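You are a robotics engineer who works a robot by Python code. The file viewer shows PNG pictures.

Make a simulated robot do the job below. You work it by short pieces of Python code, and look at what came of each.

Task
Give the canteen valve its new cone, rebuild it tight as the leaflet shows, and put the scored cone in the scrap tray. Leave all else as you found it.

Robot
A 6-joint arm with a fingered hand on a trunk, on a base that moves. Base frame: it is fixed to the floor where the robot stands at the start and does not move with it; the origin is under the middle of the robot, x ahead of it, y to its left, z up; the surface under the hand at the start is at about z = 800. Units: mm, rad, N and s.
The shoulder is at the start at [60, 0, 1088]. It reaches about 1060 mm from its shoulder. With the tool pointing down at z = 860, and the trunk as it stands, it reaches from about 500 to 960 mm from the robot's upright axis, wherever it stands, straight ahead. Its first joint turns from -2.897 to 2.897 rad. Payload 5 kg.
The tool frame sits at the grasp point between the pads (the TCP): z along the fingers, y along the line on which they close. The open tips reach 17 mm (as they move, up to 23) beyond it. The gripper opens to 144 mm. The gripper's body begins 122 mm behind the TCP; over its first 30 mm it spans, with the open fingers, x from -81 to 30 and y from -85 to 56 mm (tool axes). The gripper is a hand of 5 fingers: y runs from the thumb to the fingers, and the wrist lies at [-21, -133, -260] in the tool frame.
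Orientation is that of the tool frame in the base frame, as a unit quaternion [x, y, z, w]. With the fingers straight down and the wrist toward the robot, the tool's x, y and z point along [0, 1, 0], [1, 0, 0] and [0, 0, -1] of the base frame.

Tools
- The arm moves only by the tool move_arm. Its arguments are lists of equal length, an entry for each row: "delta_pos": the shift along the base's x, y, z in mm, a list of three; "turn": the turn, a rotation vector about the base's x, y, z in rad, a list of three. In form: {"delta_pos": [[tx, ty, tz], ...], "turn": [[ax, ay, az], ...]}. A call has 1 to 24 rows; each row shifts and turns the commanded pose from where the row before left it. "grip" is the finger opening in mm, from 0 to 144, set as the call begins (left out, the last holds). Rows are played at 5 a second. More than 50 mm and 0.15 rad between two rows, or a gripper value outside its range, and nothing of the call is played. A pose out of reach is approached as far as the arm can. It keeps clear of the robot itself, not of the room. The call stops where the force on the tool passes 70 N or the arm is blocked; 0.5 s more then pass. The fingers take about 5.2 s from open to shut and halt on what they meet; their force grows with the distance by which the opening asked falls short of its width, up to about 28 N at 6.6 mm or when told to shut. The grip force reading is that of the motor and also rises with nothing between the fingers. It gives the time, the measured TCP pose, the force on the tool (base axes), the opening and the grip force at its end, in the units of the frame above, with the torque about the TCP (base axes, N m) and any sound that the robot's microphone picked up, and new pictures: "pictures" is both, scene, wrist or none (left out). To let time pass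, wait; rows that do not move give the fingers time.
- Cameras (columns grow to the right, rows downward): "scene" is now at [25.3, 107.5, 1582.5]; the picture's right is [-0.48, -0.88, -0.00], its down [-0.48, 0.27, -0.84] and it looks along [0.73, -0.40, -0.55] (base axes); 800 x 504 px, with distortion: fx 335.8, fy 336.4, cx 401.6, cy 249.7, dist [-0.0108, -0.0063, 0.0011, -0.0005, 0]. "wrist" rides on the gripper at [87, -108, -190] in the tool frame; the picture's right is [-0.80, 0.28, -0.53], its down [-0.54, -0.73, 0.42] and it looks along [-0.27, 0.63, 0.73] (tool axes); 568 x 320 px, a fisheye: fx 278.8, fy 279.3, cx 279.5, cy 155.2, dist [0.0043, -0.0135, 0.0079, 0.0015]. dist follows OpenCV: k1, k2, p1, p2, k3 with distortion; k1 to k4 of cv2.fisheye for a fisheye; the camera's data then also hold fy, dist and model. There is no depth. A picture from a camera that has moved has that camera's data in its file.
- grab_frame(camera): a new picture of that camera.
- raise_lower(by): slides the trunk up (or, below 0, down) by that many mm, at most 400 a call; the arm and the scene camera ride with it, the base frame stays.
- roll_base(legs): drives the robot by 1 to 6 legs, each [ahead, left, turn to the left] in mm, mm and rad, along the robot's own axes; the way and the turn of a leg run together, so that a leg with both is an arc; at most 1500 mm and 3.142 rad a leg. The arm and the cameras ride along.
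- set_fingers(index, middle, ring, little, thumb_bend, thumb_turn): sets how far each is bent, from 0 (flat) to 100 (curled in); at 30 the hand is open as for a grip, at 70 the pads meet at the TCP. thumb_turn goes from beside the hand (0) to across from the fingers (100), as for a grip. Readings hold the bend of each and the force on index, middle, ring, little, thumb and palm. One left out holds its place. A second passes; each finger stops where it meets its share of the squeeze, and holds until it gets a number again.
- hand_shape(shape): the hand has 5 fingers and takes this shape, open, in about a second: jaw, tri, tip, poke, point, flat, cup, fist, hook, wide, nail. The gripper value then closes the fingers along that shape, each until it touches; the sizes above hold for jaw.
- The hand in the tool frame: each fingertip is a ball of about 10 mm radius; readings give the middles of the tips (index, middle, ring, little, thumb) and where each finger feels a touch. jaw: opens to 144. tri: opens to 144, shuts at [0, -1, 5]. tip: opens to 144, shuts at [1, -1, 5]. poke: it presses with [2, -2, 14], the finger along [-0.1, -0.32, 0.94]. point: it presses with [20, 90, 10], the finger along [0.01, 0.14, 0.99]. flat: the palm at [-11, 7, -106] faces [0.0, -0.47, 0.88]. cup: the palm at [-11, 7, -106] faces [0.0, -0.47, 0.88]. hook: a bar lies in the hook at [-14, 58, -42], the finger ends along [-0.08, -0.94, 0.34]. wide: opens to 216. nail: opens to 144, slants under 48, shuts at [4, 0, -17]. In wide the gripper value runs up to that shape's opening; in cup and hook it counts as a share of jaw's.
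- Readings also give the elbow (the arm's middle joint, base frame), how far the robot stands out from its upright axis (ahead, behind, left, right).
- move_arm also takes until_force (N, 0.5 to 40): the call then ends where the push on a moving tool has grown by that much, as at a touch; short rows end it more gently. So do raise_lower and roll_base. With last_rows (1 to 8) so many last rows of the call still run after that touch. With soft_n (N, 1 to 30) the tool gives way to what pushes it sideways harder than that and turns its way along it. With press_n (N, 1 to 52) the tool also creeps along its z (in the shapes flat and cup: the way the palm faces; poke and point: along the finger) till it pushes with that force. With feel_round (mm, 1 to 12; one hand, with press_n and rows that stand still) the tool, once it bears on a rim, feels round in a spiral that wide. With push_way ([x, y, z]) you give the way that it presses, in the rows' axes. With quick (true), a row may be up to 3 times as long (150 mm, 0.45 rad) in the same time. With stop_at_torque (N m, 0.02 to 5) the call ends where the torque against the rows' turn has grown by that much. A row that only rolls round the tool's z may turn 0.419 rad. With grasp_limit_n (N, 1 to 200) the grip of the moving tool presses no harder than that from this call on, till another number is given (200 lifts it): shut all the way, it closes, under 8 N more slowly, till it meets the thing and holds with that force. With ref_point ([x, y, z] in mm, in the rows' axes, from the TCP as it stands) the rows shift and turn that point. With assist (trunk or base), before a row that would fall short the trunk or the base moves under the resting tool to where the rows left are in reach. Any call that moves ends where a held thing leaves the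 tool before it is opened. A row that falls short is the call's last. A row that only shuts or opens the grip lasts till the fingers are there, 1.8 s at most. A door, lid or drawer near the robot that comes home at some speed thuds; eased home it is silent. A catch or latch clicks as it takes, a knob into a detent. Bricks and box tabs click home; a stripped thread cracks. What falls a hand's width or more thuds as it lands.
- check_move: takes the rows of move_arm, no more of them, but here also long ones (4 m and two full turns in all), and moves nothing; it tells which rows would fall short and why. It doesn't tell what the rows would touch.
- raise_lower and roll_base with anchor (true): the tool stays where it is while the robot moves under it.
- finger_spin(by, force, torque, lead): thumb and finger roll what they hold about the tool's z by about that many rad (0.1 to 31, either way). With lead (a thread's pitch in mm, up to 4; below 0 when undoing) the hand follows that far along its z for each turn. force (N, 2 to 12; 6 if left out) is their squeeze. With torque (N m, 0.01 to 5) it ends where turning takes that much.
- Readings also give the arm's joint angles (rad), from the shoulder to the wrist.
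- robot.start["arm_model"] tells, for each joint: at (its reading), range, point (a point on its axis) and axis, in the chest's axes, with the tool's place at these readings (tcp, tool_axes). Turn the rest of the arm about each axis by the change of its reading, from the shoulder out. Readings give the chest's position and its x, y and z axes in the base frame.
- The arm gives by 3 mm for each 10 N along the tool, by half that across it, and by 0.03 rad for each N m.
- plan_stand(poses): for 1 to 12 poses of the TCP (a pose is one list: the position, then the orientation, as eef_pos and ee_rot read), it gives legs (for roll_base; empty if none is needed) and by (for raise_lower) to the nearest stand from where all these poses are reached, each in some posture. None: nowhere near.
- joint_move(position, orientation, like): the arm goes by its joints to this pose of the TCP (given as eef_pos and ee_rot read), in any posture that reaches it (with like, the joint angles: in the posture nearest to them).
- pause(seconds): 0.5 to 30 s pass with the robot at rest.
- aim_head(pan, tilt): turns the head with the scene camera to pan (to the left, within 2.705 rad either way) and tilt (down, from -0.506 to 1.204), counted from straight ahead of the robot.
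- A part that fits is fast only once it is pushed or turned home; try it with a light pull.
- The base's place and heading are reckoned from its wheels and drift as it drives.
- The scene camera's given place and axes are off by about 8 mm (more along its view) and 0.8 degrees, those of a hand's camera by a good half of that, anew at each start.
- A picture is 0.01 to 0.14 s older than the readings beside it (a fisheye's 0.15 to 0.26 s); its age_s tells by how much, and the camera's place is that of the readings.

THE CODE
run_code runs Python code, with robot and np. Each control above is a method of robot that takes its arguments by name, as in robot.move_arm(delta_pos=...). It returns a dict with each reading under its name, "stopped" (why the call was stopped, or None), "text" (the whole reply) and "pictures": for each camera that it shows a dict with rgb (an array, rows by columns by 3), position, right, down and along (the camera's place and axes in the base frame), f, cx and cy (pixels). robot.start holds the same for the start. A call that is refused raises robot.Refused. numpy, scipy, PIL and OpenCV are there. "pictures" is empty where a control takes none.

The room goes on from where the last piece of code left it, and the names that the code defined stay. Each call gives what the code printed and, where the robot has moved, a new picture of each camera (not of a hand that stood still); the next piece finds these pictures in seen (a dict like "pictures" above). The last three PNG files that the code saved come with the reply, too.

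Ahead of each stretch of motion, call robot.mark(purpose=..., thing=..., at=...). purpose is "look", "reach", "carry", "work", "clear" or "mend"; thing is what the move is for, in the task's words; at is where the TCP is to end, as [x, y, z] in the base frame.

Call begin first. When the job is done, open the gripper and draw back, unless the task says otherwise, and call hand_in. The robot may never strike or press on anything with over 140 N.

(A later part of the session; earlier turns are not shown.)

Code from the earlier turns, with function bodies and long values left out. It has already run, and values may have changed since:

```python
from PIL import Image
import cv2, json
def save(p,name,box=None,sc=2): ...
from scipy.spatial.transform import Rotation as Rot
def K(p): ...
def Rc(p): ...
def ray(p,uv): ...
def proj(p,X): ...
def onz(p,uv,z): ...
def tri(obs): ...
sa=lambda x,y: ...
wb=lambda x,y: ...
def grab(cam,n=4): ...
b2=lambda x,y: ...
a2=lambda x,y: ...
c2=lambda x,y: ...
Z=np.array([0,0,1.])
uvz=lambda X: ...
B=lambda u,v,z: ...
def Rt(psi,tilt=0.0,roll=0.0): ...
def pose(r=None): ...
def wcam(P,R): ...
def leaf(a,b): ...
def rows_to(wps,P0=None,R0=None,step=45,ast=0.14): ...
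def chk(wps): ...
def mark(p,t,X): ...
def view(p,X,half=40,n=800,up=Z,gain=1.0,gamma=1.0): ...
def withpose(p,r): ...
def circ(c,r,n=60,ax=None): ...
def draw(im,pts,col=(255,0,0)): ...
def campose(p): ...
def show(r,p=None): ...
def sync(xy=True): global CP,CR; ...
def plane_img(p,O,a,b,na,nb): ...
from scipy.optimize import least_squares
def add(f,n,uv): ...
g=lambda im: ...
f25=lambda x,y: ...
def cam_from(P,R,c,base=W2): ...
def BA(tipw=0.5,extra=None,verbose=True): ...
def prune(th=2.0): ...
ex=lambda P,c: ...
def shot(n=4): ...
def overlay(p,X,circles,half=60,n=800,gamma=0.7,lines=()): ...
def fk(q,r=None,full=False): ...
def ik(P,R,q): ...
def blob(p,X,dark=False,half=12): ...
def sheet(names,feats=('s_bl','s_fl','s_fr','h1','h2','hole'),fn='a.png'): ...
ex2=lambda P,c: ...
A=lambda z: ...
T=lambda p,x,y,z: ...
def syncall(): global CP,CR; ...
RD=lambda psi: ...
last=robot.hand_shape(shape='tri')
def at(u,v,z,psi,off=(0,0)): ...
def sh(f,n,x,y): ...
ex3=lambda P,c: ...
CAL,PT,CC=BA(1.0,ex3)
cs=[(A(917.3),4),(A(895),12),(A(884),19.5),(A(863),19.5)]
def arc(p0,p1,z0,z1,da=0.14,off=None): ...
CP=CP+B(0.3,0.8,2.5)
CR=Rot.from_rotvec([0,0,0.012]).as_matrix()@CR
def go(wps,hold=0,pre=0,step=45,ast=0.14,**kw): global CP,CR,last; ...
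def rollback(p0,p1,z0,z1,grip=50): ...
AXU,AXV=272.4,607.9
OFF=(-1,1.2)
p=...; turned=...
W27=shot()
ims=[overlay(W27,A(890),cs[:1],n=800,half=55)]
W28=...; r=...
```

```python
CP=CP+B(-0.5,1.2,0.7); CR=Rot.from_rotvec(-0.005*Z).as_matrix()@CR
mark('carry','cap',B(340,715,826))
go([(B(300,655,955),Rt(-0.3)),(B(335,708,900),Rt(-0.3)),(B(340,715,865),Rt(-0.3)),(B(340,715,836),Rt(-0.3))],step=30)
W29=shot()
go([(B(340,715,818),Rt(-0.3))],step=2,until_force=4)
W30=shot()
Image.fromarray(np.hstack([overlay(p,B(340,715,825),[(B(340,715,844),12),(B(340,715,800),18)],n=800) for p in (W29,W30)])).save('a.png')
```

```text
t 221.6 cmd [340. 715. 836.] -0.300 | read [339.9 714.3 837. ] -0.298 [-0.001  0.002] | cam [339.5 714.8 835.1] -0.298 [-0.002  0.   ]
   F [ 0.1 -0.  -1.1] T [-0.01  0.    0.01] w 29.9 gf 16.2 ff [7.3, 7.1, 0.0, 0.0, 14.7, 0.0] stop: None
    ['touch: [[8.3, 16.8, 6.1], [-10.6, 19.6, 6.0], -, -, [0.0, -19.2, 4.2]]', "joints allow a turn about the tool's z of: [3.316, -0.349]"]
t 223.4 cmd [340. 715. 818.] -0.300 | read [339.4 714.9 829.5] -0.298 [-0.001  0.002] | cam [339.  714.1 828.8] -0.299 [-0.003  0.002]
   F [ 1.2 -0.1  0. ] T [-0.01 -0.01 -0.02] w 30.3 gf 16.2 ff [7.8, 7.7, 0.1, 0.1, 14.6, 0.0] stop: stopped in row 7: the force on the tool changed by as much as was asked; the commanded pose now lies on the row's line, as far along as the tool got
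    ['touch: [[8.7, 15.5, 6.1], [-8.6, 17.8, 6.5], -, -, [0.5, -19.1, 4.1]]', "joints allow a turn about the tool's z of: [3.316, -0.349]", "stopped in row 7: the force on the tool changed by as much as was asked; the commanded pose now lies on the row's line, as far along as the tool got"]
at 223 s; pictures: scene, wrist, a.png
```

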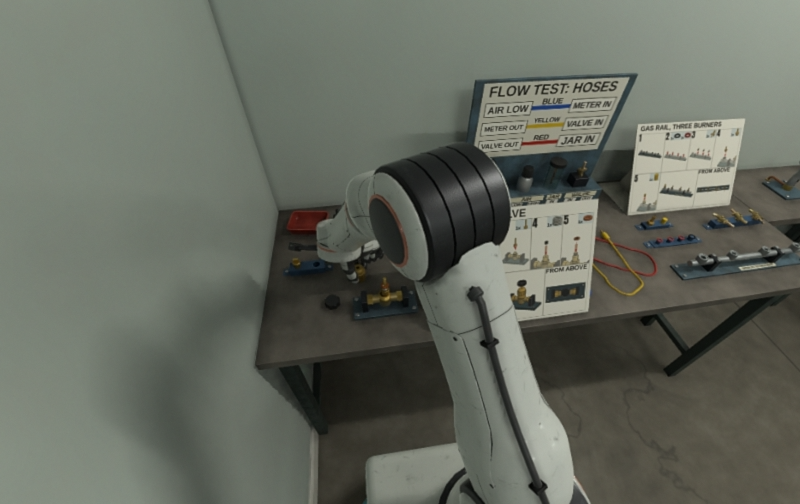

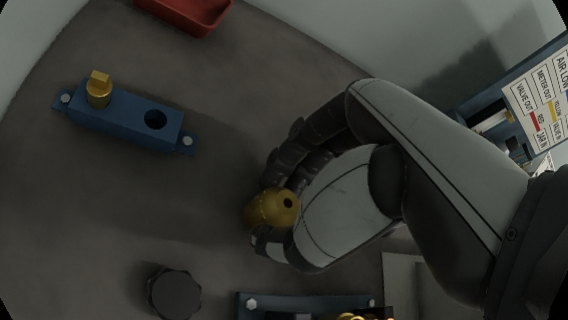

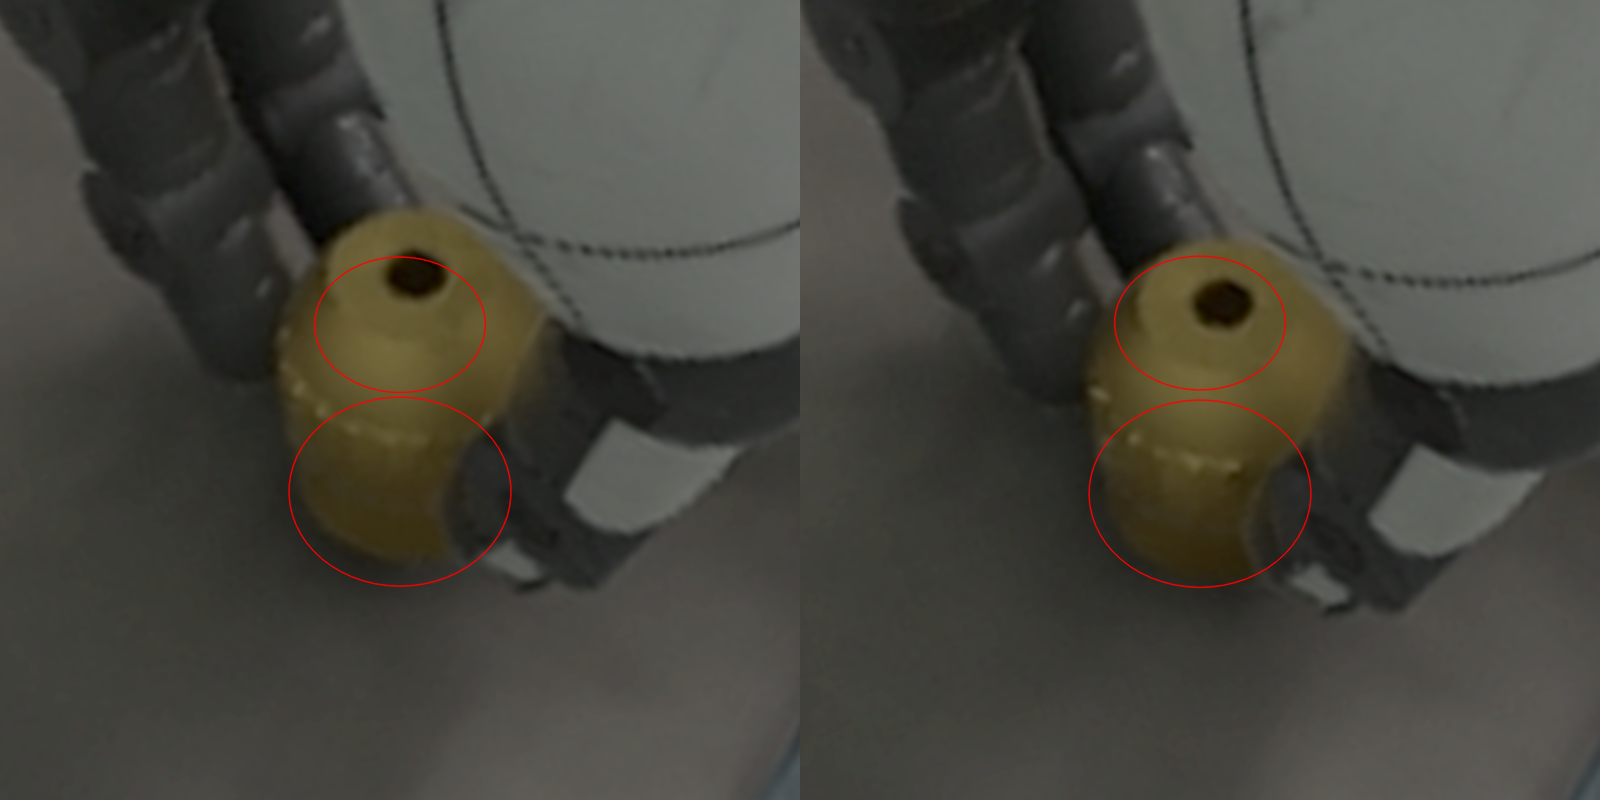

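```python
sync(False); CAP_PARK=uvz(CP).copy()
mark('clear','cap',B(340,715,890))
go([],hold=3,grip=52)
W31=shot()
go([(B(340,715,850),Rt(-0.3),10),(B(338,710,900),Rt(-0.3),25),(B(325,680,955),Rt(-0.25),35)])
W32=shot()
mark('reach','spindle with spring and washer',A(910))
last=robot.hand_shape(shape='tip')
go([(B(290,630,962),Rt(-0.2)),(B(272.4,607.8,950),Rt(-0.1))],grip=50,step=15,hold=2)
W33=shot()
Image.fromarray(np.hstack([overlay(p,B(340,715,825),[(B(340,715,845),12),(B(340,715,800),18)],n=800) for p in (W31,W32)])).save('a.png')
Image.fromarray(np.hstack([overlay(p,A(880),[],n=900,half=40) for p in (W32,W33)])).save('b.png')
```

```text
t 225.1 cmd [340.  715.  829.2] -0.300 | read [339.4 714.8 829.3] -0.298 [-0.001  0.002] | cam [339.  713.9 828.5] -0.299 [-0.002  0.001]
   F [-0.1  0.1 -0.1] T [ 0.01 -0.04  0.02] w 52.2 gf 0.0 ff [0.1, 0.0, 0.0, 0.0, 0.0, 0.1] stop: None
    ['mean force: [-0.13, 0.01, -0.13]', "joints allow a turn about the tool's z of: [3.316, -0.349]"]
t 227.1 cmd [325. 680. 955.] -0.250 | read [326.1 680.6 955.5] -0.249 [-0.     0.004] | cam [324.4 681.5 953.2] -0.247 [-0.     0.005]
   F [ 0.4  0.3 -0.6] T [ 0.03 -0.03  0.01] w 51.7 gf 0.0 ff [0.0, 0.0, 0.0, 0.0, 0.0, 0.0] stop: None
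    ["joints allow a turn about the tool's z of: [3.316, -0.175]"]
t 230.4 cmd [272.4 607.8 950. ] -0.100 | read [270.6 608.8 950.3] -0.103 [-0.002  0.004] | cam [270.2 607.3 949.2] -0.100 [-0.006  0.002]
   F [-0.1  0.3  0.8] T [-0.04 -0.01  0.03] w 49.4 gf 0.0 ff [0.0, 0.1, 0.1, 0.0, 0.1, 0.0] stop: None
    ['mean force: [-0.12, -0.1, -0.13]', "joints allow a turn about the tool's z of: [3.491, 0.0]"]
at 230 s; pictures: scene, wrist, a.png, b.png
```

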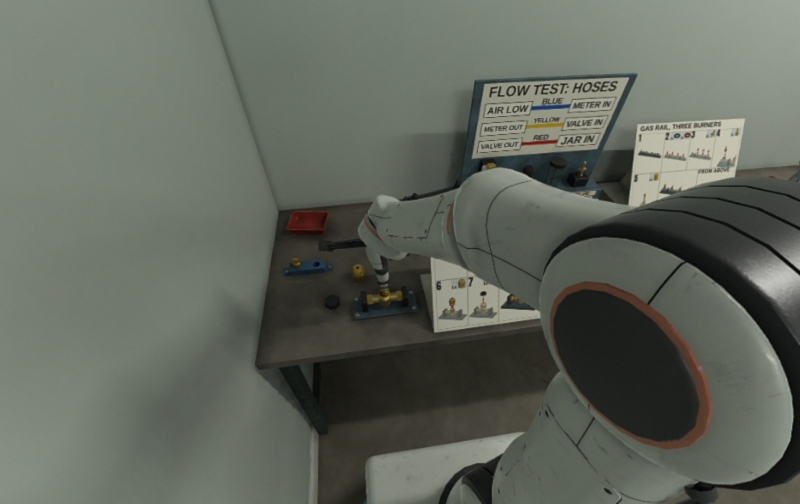

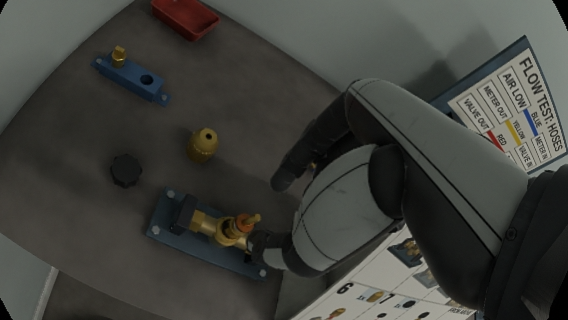

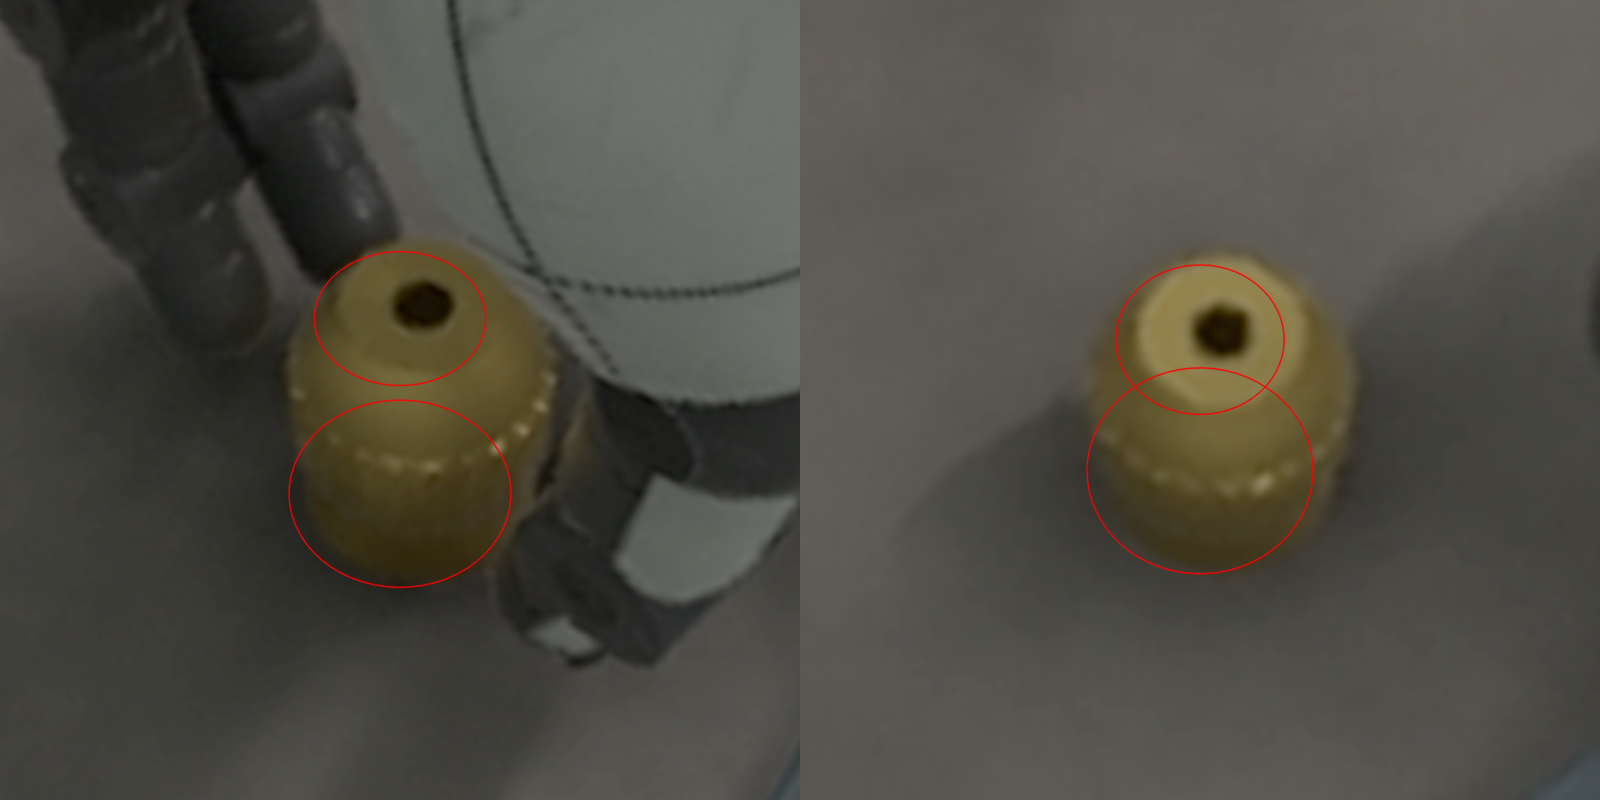

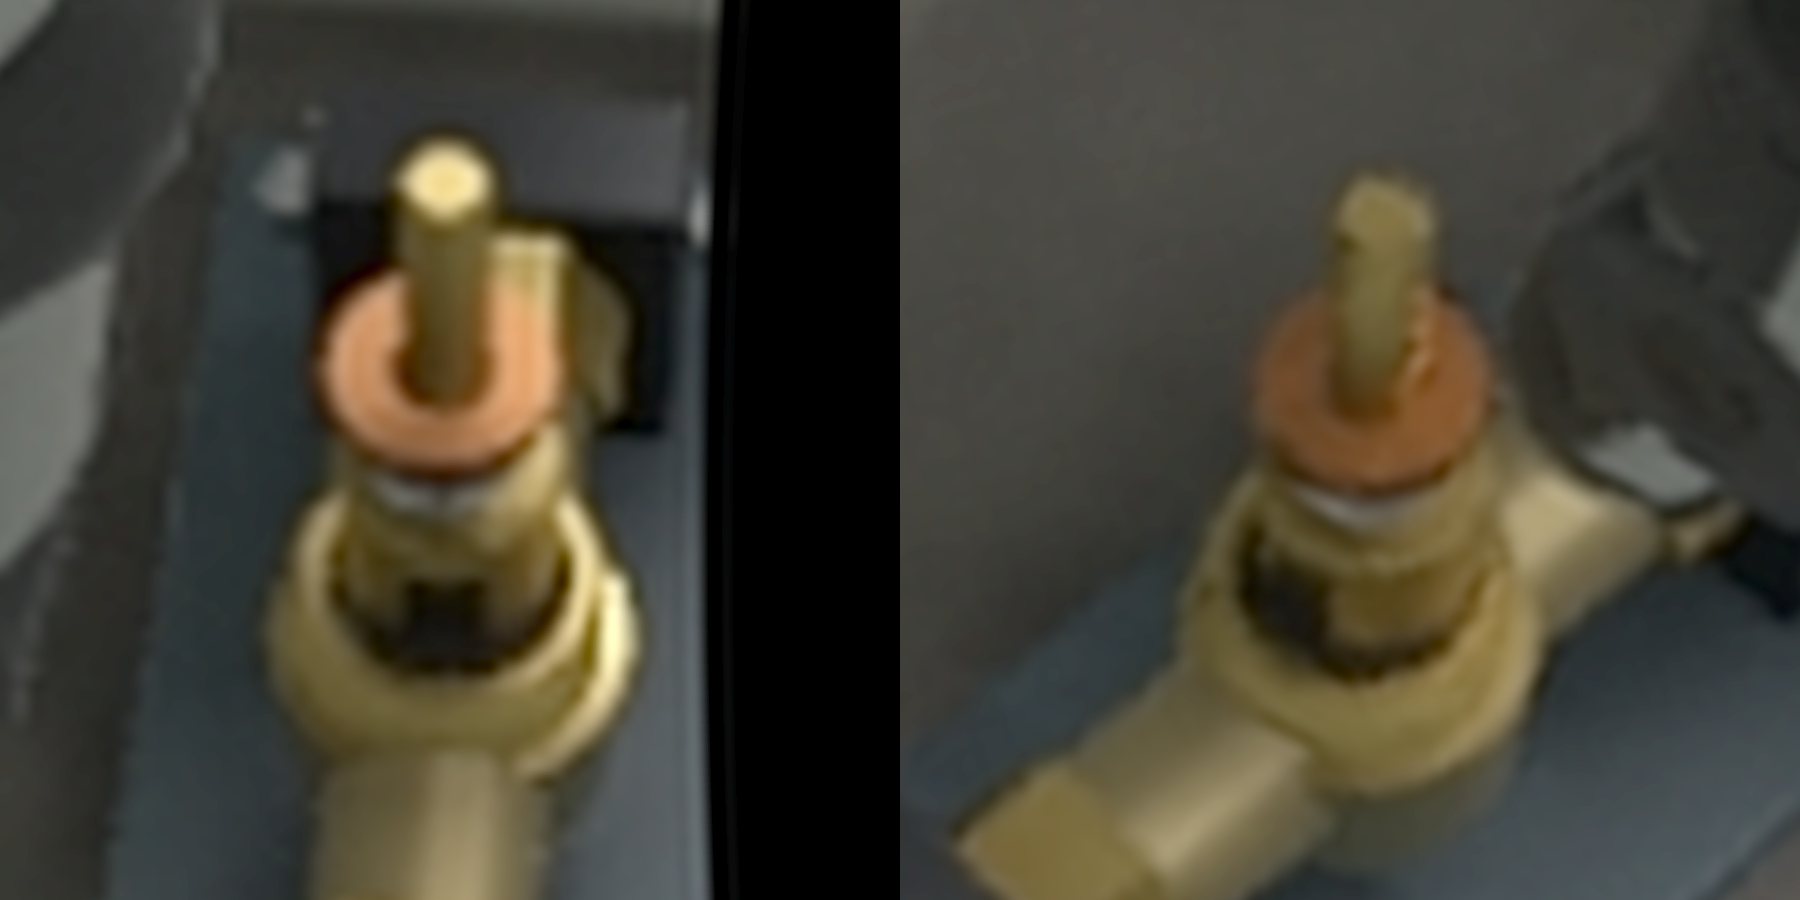

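```python
def blob2(p,X,dark=False):
    half=18 if dark else 11
    im,bk,fw=view(p,X,half,120)
    a=im.astype(float); v=a[...,0] if not dark else -a.sum(2)
    v=cv2.GaussianBlur(v,(0,0),1.5)
    yy,xx=np.mgrid[:120,:120]; rr=np.hypot(xx-59.5,yy-59.5)
    bg=np.median(v[(rr>36)&(rr<48)]); fg=np.percentile(v[rr<20],60)
    if fg-bg<8: return None
    m=(v>(bg+fg)/2).astype(np.uint8); m=cv2.morphologyEx(m,cv2.MORPH_OPEN,np.ones((7,7),np.uint8))
    n,lab,st,ce=cv2.connectedComponentsWithStats(m)
    k=lab[60,60]
    if k==0: return None
    w_,h_=st[k,2],st[k,3]
    if not((55<w_<75) if dark else (42<w_<62)) or h_>w_*1.15 or h_<w_*0.5: return None
    hull=cv2.convexHull(np.argwhere(lab==k)[:,::-1].astype(np.int32)); M=cv2.moments(hull)
    return bk(M['m10']/M['m00'],M['m01']/M['m00'])
def refine(p,feats=('s_bl','s_fl','s_fr','s_br','h1','h2','hole'),v=True):
    P0=(p['P']+p['read'][0])/2; R0=Rot.from_matrix([p['R'],p['read'][1]]).mean().as_matrix()
    q=cam_from(P0,R0,CAL); q['rgb']=p['rgb']
    ob={f:blob2(q,PT[f],f=='hole') for f in feats}; ob={f:u for f,u in ob.items() if u is not None}
    def res(e):
        c=cam_from(P0+e[:3],Rot.from_rotvec(e[3:]).as_matrix()@R0,CAL)
        return np.concatenate([e[:3]/0.8,e[3:]/0.0015]+[(proj(c,PT[f])-u)/0.3 for f,u in ob.items()])
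    so=least_squares(res,np.zeros(6),x_scale=[1,1,1,.002,.002,.002],loss='soft_l1'); e=so.x
    P=P0+e[:3]; R=Rot.from_rotvec(e[3:]).as_matrix()@R0
    q=cam_from(P,R,CAL); q.update(rgb=p['rgb'],P=P,R=R,tips=p['tips'],read=(P,R))
    if v: print('refined',np.round(uvz(P),1),'shift',np.round(uvz(e[:3]),1),list(ob),'rms %.2f'%np.sqrt(np.mean(so.fun**2)))
    return q
W27r,W28r,W30r,W31r,W32r,W33r=[refine(p) for p in (W27,W28,W30,W31,W32,W33)]
v32=view(W32,A(880),40,900)[1]; v33=view(W33,A(880),40,900)[1]
for n,a,b in [('top',(445,182),(484,215)),('washer',(441,365),(473,385))]:
    X,e=tri([(W32r,v32(*a)),(W33r,v33(*b))]); print(n,uvz(X),e)
X,e=tri([(W31r,view(W31,B(340,715,825),60,800)[1](423,305)),(W32r,view(W32,B(340,715,825),60,800)[1](422,331)),(W33r,(208.3,137.2))]); print('cap top',uvz(X),e); CAPTOP=X
AXU,AXV=272.4,607.6
cs=[(A(917.3),4),(A(891),11),(A(878),10),(A(860),10),(A(860),13.5),(A(849),17)]
Image.fromarray(np.hstack([overlay(p,A(880),cs,n=900,half=40) for p in (W32r,W33r)])).save('a.png')
Image.fromarray(np.hstack([overlay(W30r,PT['hole'],[(PT['hole'],10)],n=800,half=25),overlay(W30r,PT['tang']-Z*14,[(PT['tang']-Z*11,11)],n=800,half=25,lines=[[PT['tang']+B(a*7.5,b*3,0) for a,b in((1,1),(1,-1),(-1,-1),(-1,1),(1,1))]])])).save('b.png')
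```

```text
refined [271.6 607.9 915.2] shift [-0.9 -1.3 -0.7] ['s_bl', 's_fl', 'h1', 'h2', 'hole'] rms 0.65
refined [271.7 607.8 956.2] shift [-1.   0.  -1.6] ['s_bl', 's_fl', 's_fr', 'h1', 'h2', 'hole'] rms 0.71
refined [339.8 714.8 829.1] shift [ 0.6  0.3 -0.1] ['s_bl', 's_br', 'h1', 'h2', 'hole'] rms 0.92
refined [339.7 714.7 828.8] shift [ 0.5  0.4 -0.1] ['s_bl', 's_br', 'h1', 'h2', 'hole'] rms 0.82
refined [325.5 681.3 955.4] shift [0.3 0.2 1. ] ['s_bl', 's_fl', 'h1', 'h2', 'hole'] rms 0.50
refined [270.5 607.9 949.4] shift [ 0.1 -0.1 -0.3] ['s_bl', 's_fl', 's_fr', 'h1', 'h2', 'hole'] rms 0.40
top [269.139 608.393 916.024] [array([-0.2,  0.1]), array([ 0.3, -0.1])]
washer [269.938 608.625 889.364] [array([-0.3,  0.2]), array([ 0.4, -0.1])]
cap top [336.397 715.021 843.324] [array([-0.5,  0.1]), array([0.1, 0.3]), array([ 0.3, -0.4])]
at 230 s; pictures: a.png, b.png
```

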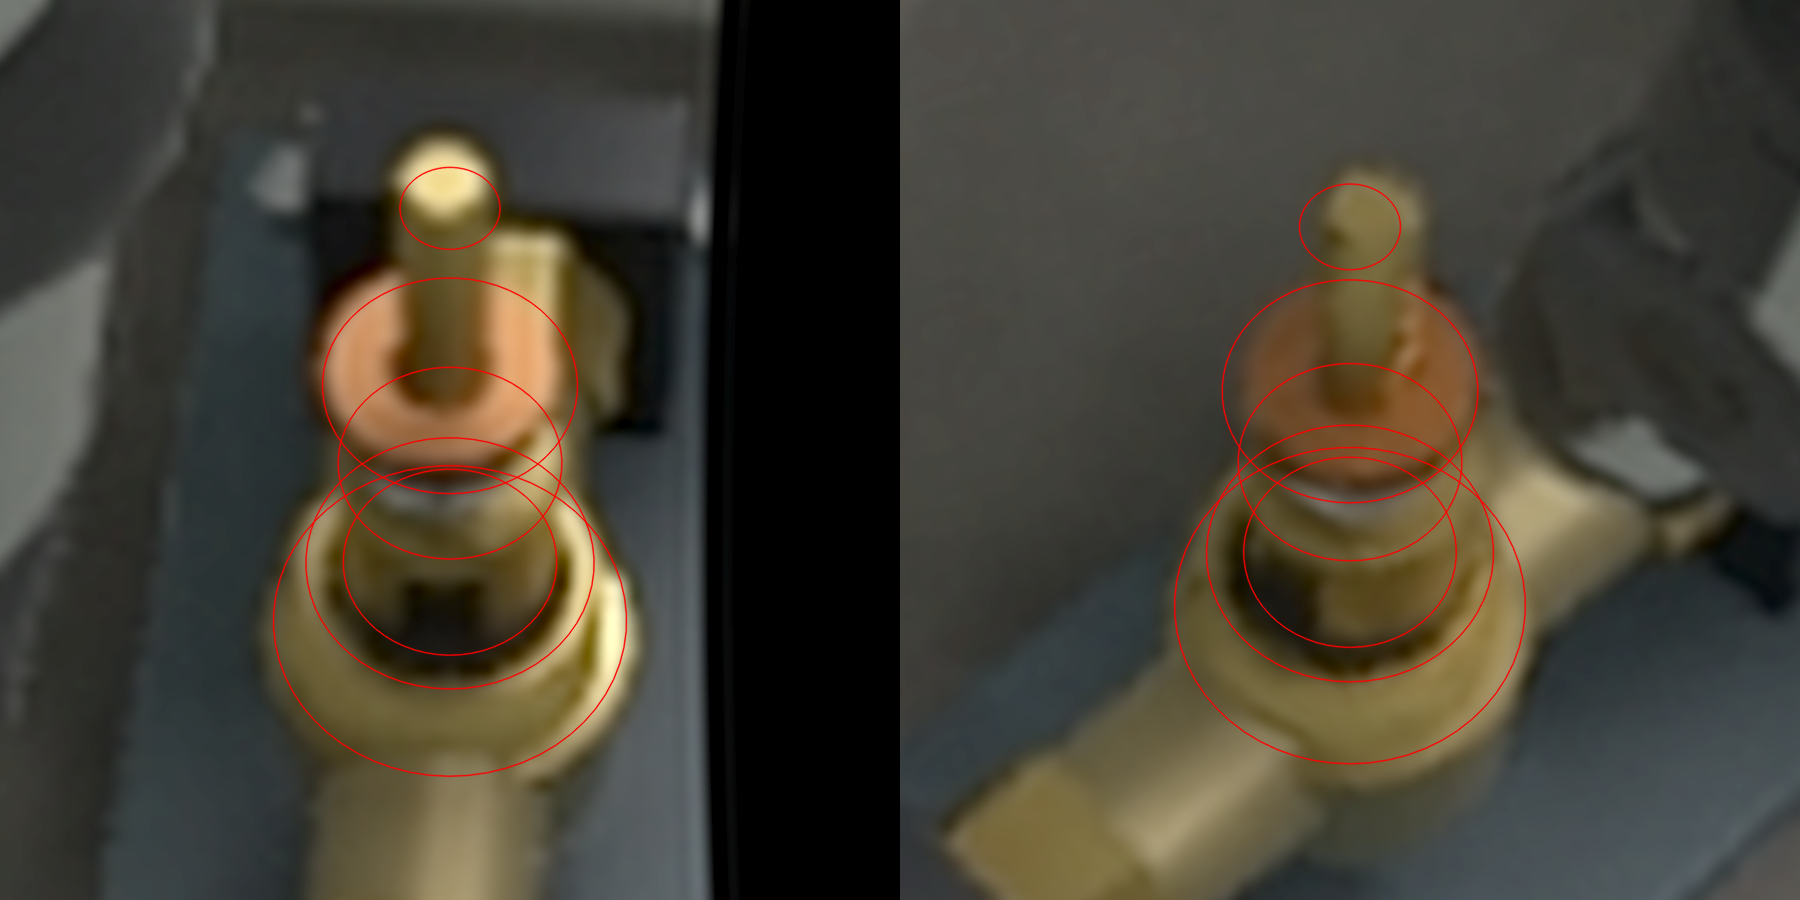

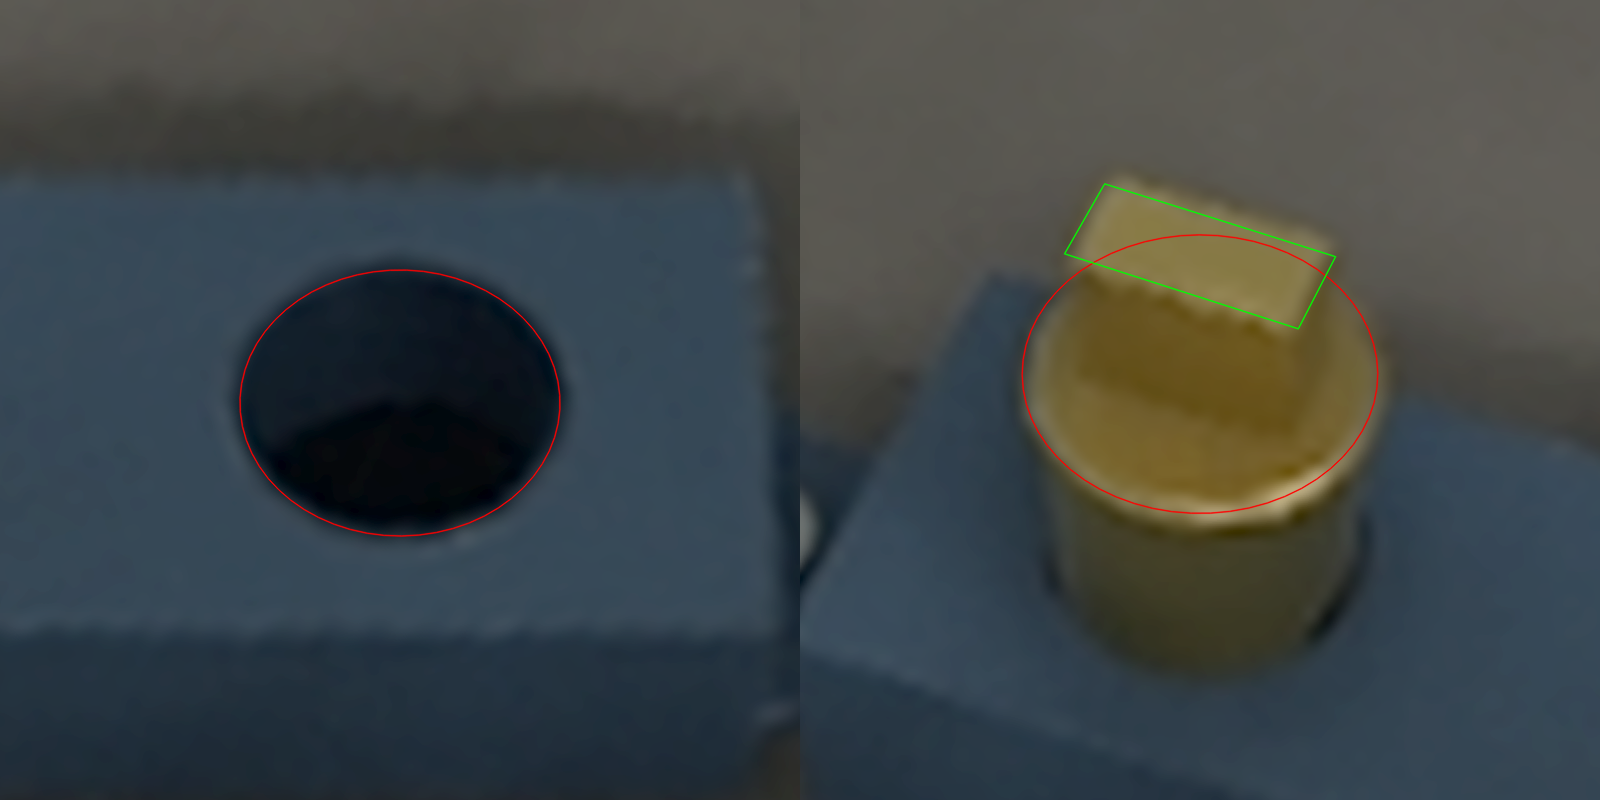

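```python
CP=CP+B(-1.3,0.1,-0.3)
go([(B(269.9,608.3,912.5),Rt(-0.1))],grip=24,step=10,hold=1)
W34=refine(shot()); print(last['fingertips'])
def tl(p): 
    a,b=p['tips'][0],p['tips'][4]
    return [(T(p,*a),T(p,*b)),(T(p,0,0,-20),T(p,0,0,55))]
cs=[(B(269.9,608.4,917),4),(B(270.5,608.4,890.5),11)]
Image.fromarray(overlay(W34,A(900),cs,n=1000,half=45,lines=tl(W34))).save('a.png')
```

```text
t 231.9 cmd [269.9 608.3 912.5] -0.100 | read [270.8 607.1 912.6] -0.103 [-0.002  0.004] | cam [270.7 607.9 911.5] -0.102 [-0.003  0.004]
   F [0.9 0.2 0. ] T [0.   0.03 0.01] w 22.3 gf 0.1 ff [0.9, 0.0, 0.0, 0.0, 0.9, 0.0] stop: None
    ['touch: [[0.1, 2.9, 3.3], -, -, -, [0.4, -3.7, 2.0]]', "joints allow a turn about the tool's z of: [3.491, 0.0]"]
refined [270.5 607.6 911.4] shift [-0.2  0.1 -0.7] ['s_bl', 's_fl', 's_fr', 'h1', 'h2', 'hole'] rms 0.34
[[2.6, 11.5, 3.0], [-11.8, -6.2, -70.8], [-34.9, -9.2, -82.9], [-52.4, -11.2, -91.3], [-0.1, -14.3, 1.8]]
at 232 s; pictures: scene, wrist, a.png
```

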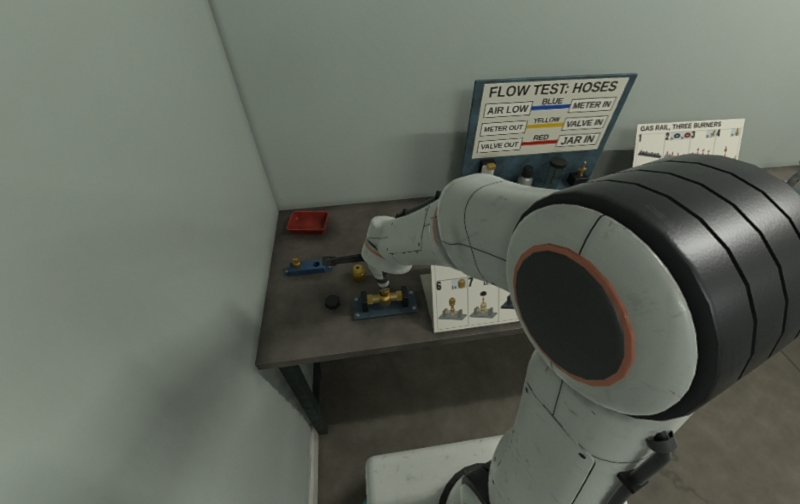

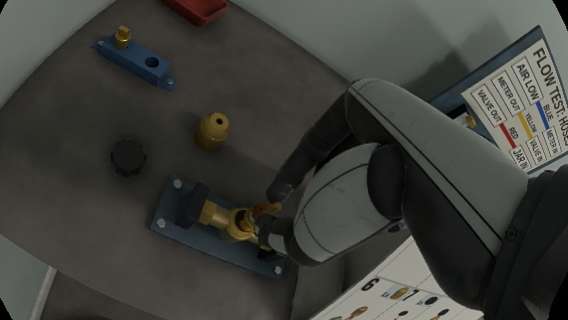

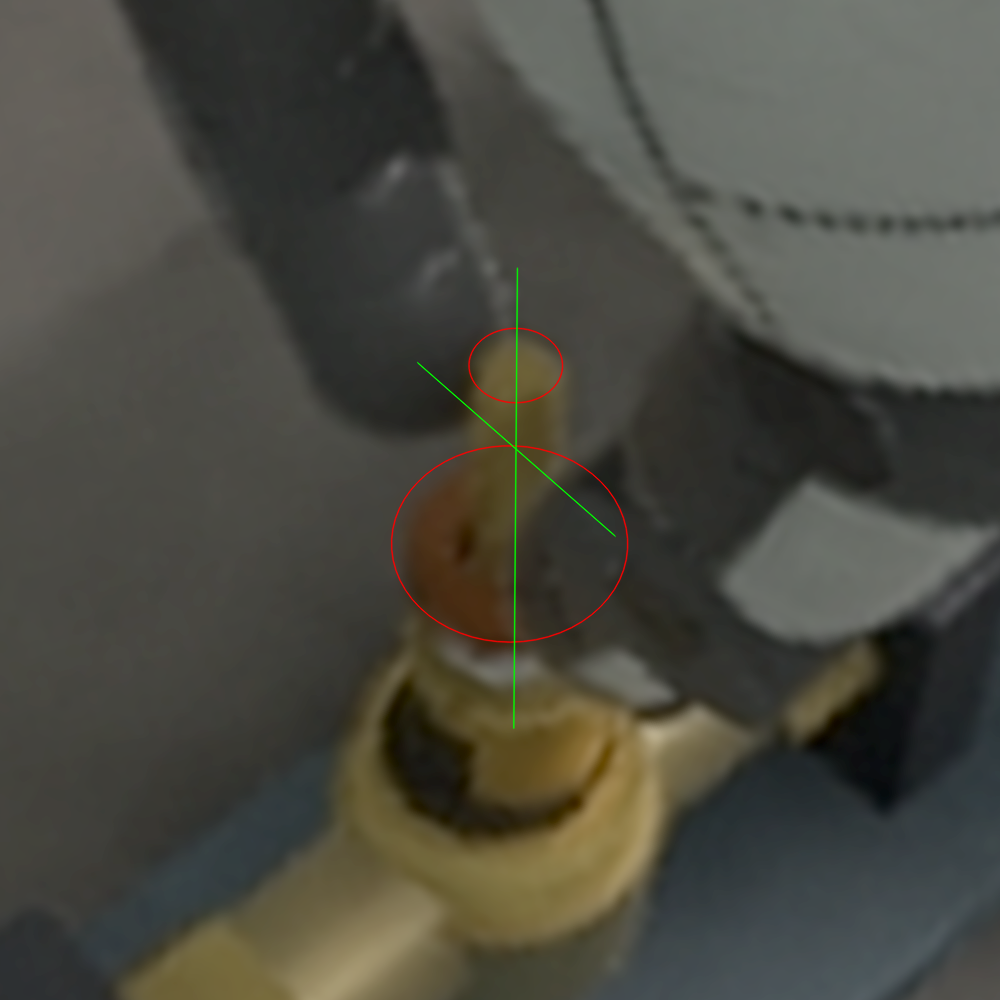

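```python
go([],hold=4,grip=0,grasp_limit_n=10)
W35=refine(shot()); print(last['fingertips'],last['bend'])
Image.fromarray(np.hstack([overlay(p,A(890),cs,n=900,half=45,lines=tl(p)) for p in (W34,W35)])).save('a.png')
```

```text
t 234.3 cmd [269.9 608.3 912.5] -0.100 | read [270.8 607.2 912.7] -0.103 [-0.002  0.004] | cam [270.7 608.1 911.5] -0.102 [-0.003  0.004]
   F [-0.4  0.6 -0.7] T [-0.01  0.01  0.  ] w 5.0 gf 9.6 ff [8.3, 0.1, 0.0, 0.0, 8.5, 0.1] stop: None
    ['mean force: [-0.05, -0.23, 0.07]', 'touch: [[-0.7, 3.8, 3.7], -, -, -, [-0.8, -3.2, 3.5]]', "joints allow a turn about the tool's z of: [3.491, 0.0]"]
refined [270.4 607.8 911.4] shift [-0.3  0.1 -0.7] ['s_bl', 's_fl', 's_fr', 'h1', 'h2', 'hole'] rms 0.38
[[1.9, 11.0, 5.8], [-12.3, -3.5, -82.7], [-36.3, -6.5, -91.9], [-52.0, -8.0, -100.1], [0.3, -11.9, 4.3]] [69.0, 100.0, 100.0, 100.0, 69.0, 100.0]
at 234 s; pictures: scene, wrist, a.png
```

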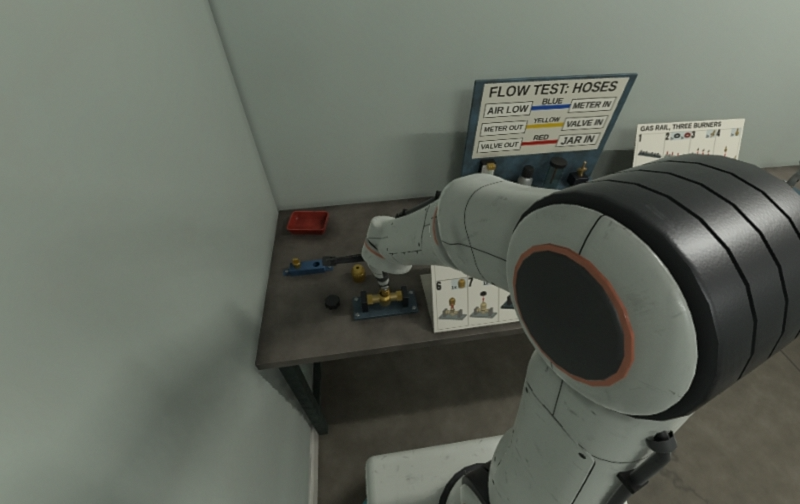

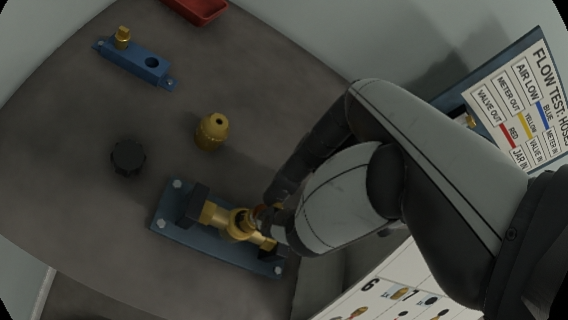

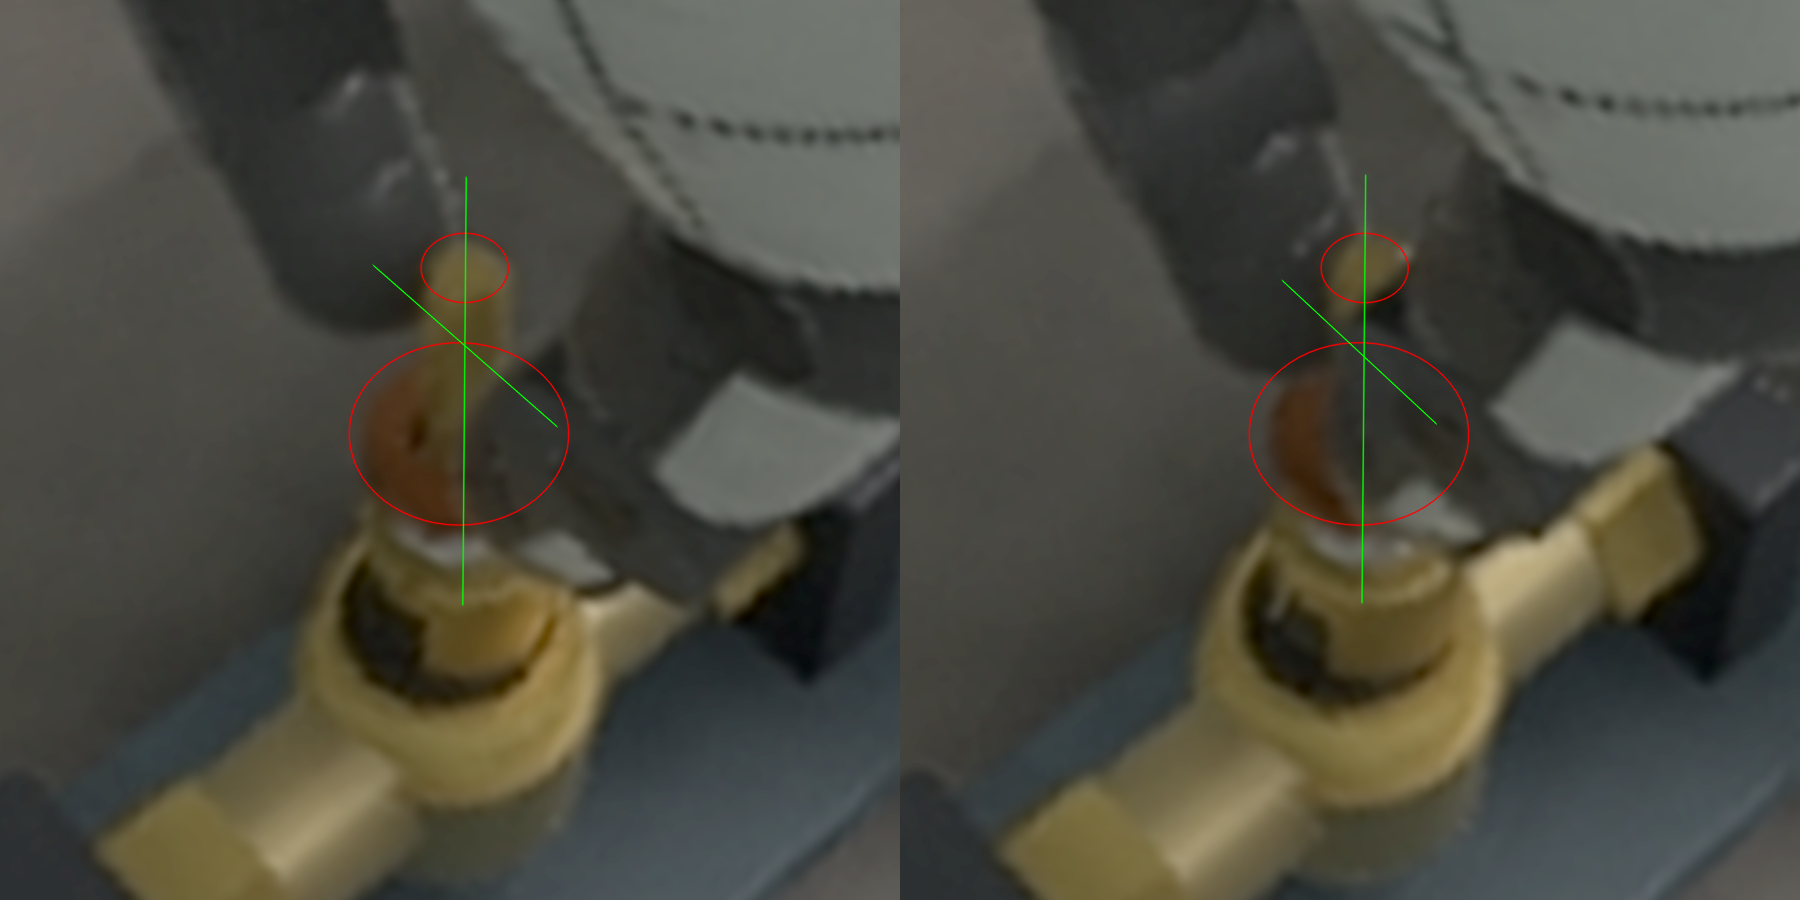

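```python
mark('carry','spindle with spring and washer',B(400,700,853))
go([(B(269.9,608.3,938),Rt(-0.1))],step=3,until_force=6)
W36=refine(shot()); print(last['fingertips'],last['bend'])
S4=grab('scene'); save(S4,'b.png',(345,255,425,325),10)
Image.fromarray(np.hstack([overlay(p,T(p,0,0,30),[],n=900,half=45,lines=tl(p)) for p in (W35,W36)])).save('a.png')
```

```text
t 236.5 cmd [269.9 608.3 938. ] -0.100 | read [271.2 608.7 937.3] -0.103 [-0.002  0.004] | cam [269.3 608.1 937. ] -0.103 [-0.004  0.004]
   F [ 0.1 -0.2 -0.8] T [ 0.01 -0.    0.04] w 5.0 gf 10.3 ff [8.1, 0.0, 0.0, 0.0, 8.6, 0.0] stop: None
    ['touch: [[0.8, 4.2, 5.6], -, -, -, [-0.7, -4.1, 3.7]]', "joints allow a turn about the tool's z of: [3.491, 0.0]"]
refined [270.3 608.1 936.9] shift [ 0.  -0.3 -0.2] ['s_bl', 's_fl', 's_fr', 'h1', 'h2', 'hole'] rms 0.29
[[1.9, 11.0, 5.8], [-12.2, -3.2, -82.1], [-36.2, -6.9, -93.6], [-52.0, -8.0, -100.1], [0.3, -11.9, 4.3]] [69.0, 100.0, 100.0, 100.0, 69.0, 100.0]
at 237 s; pictures: scene, wrist, b.png, a.png
```

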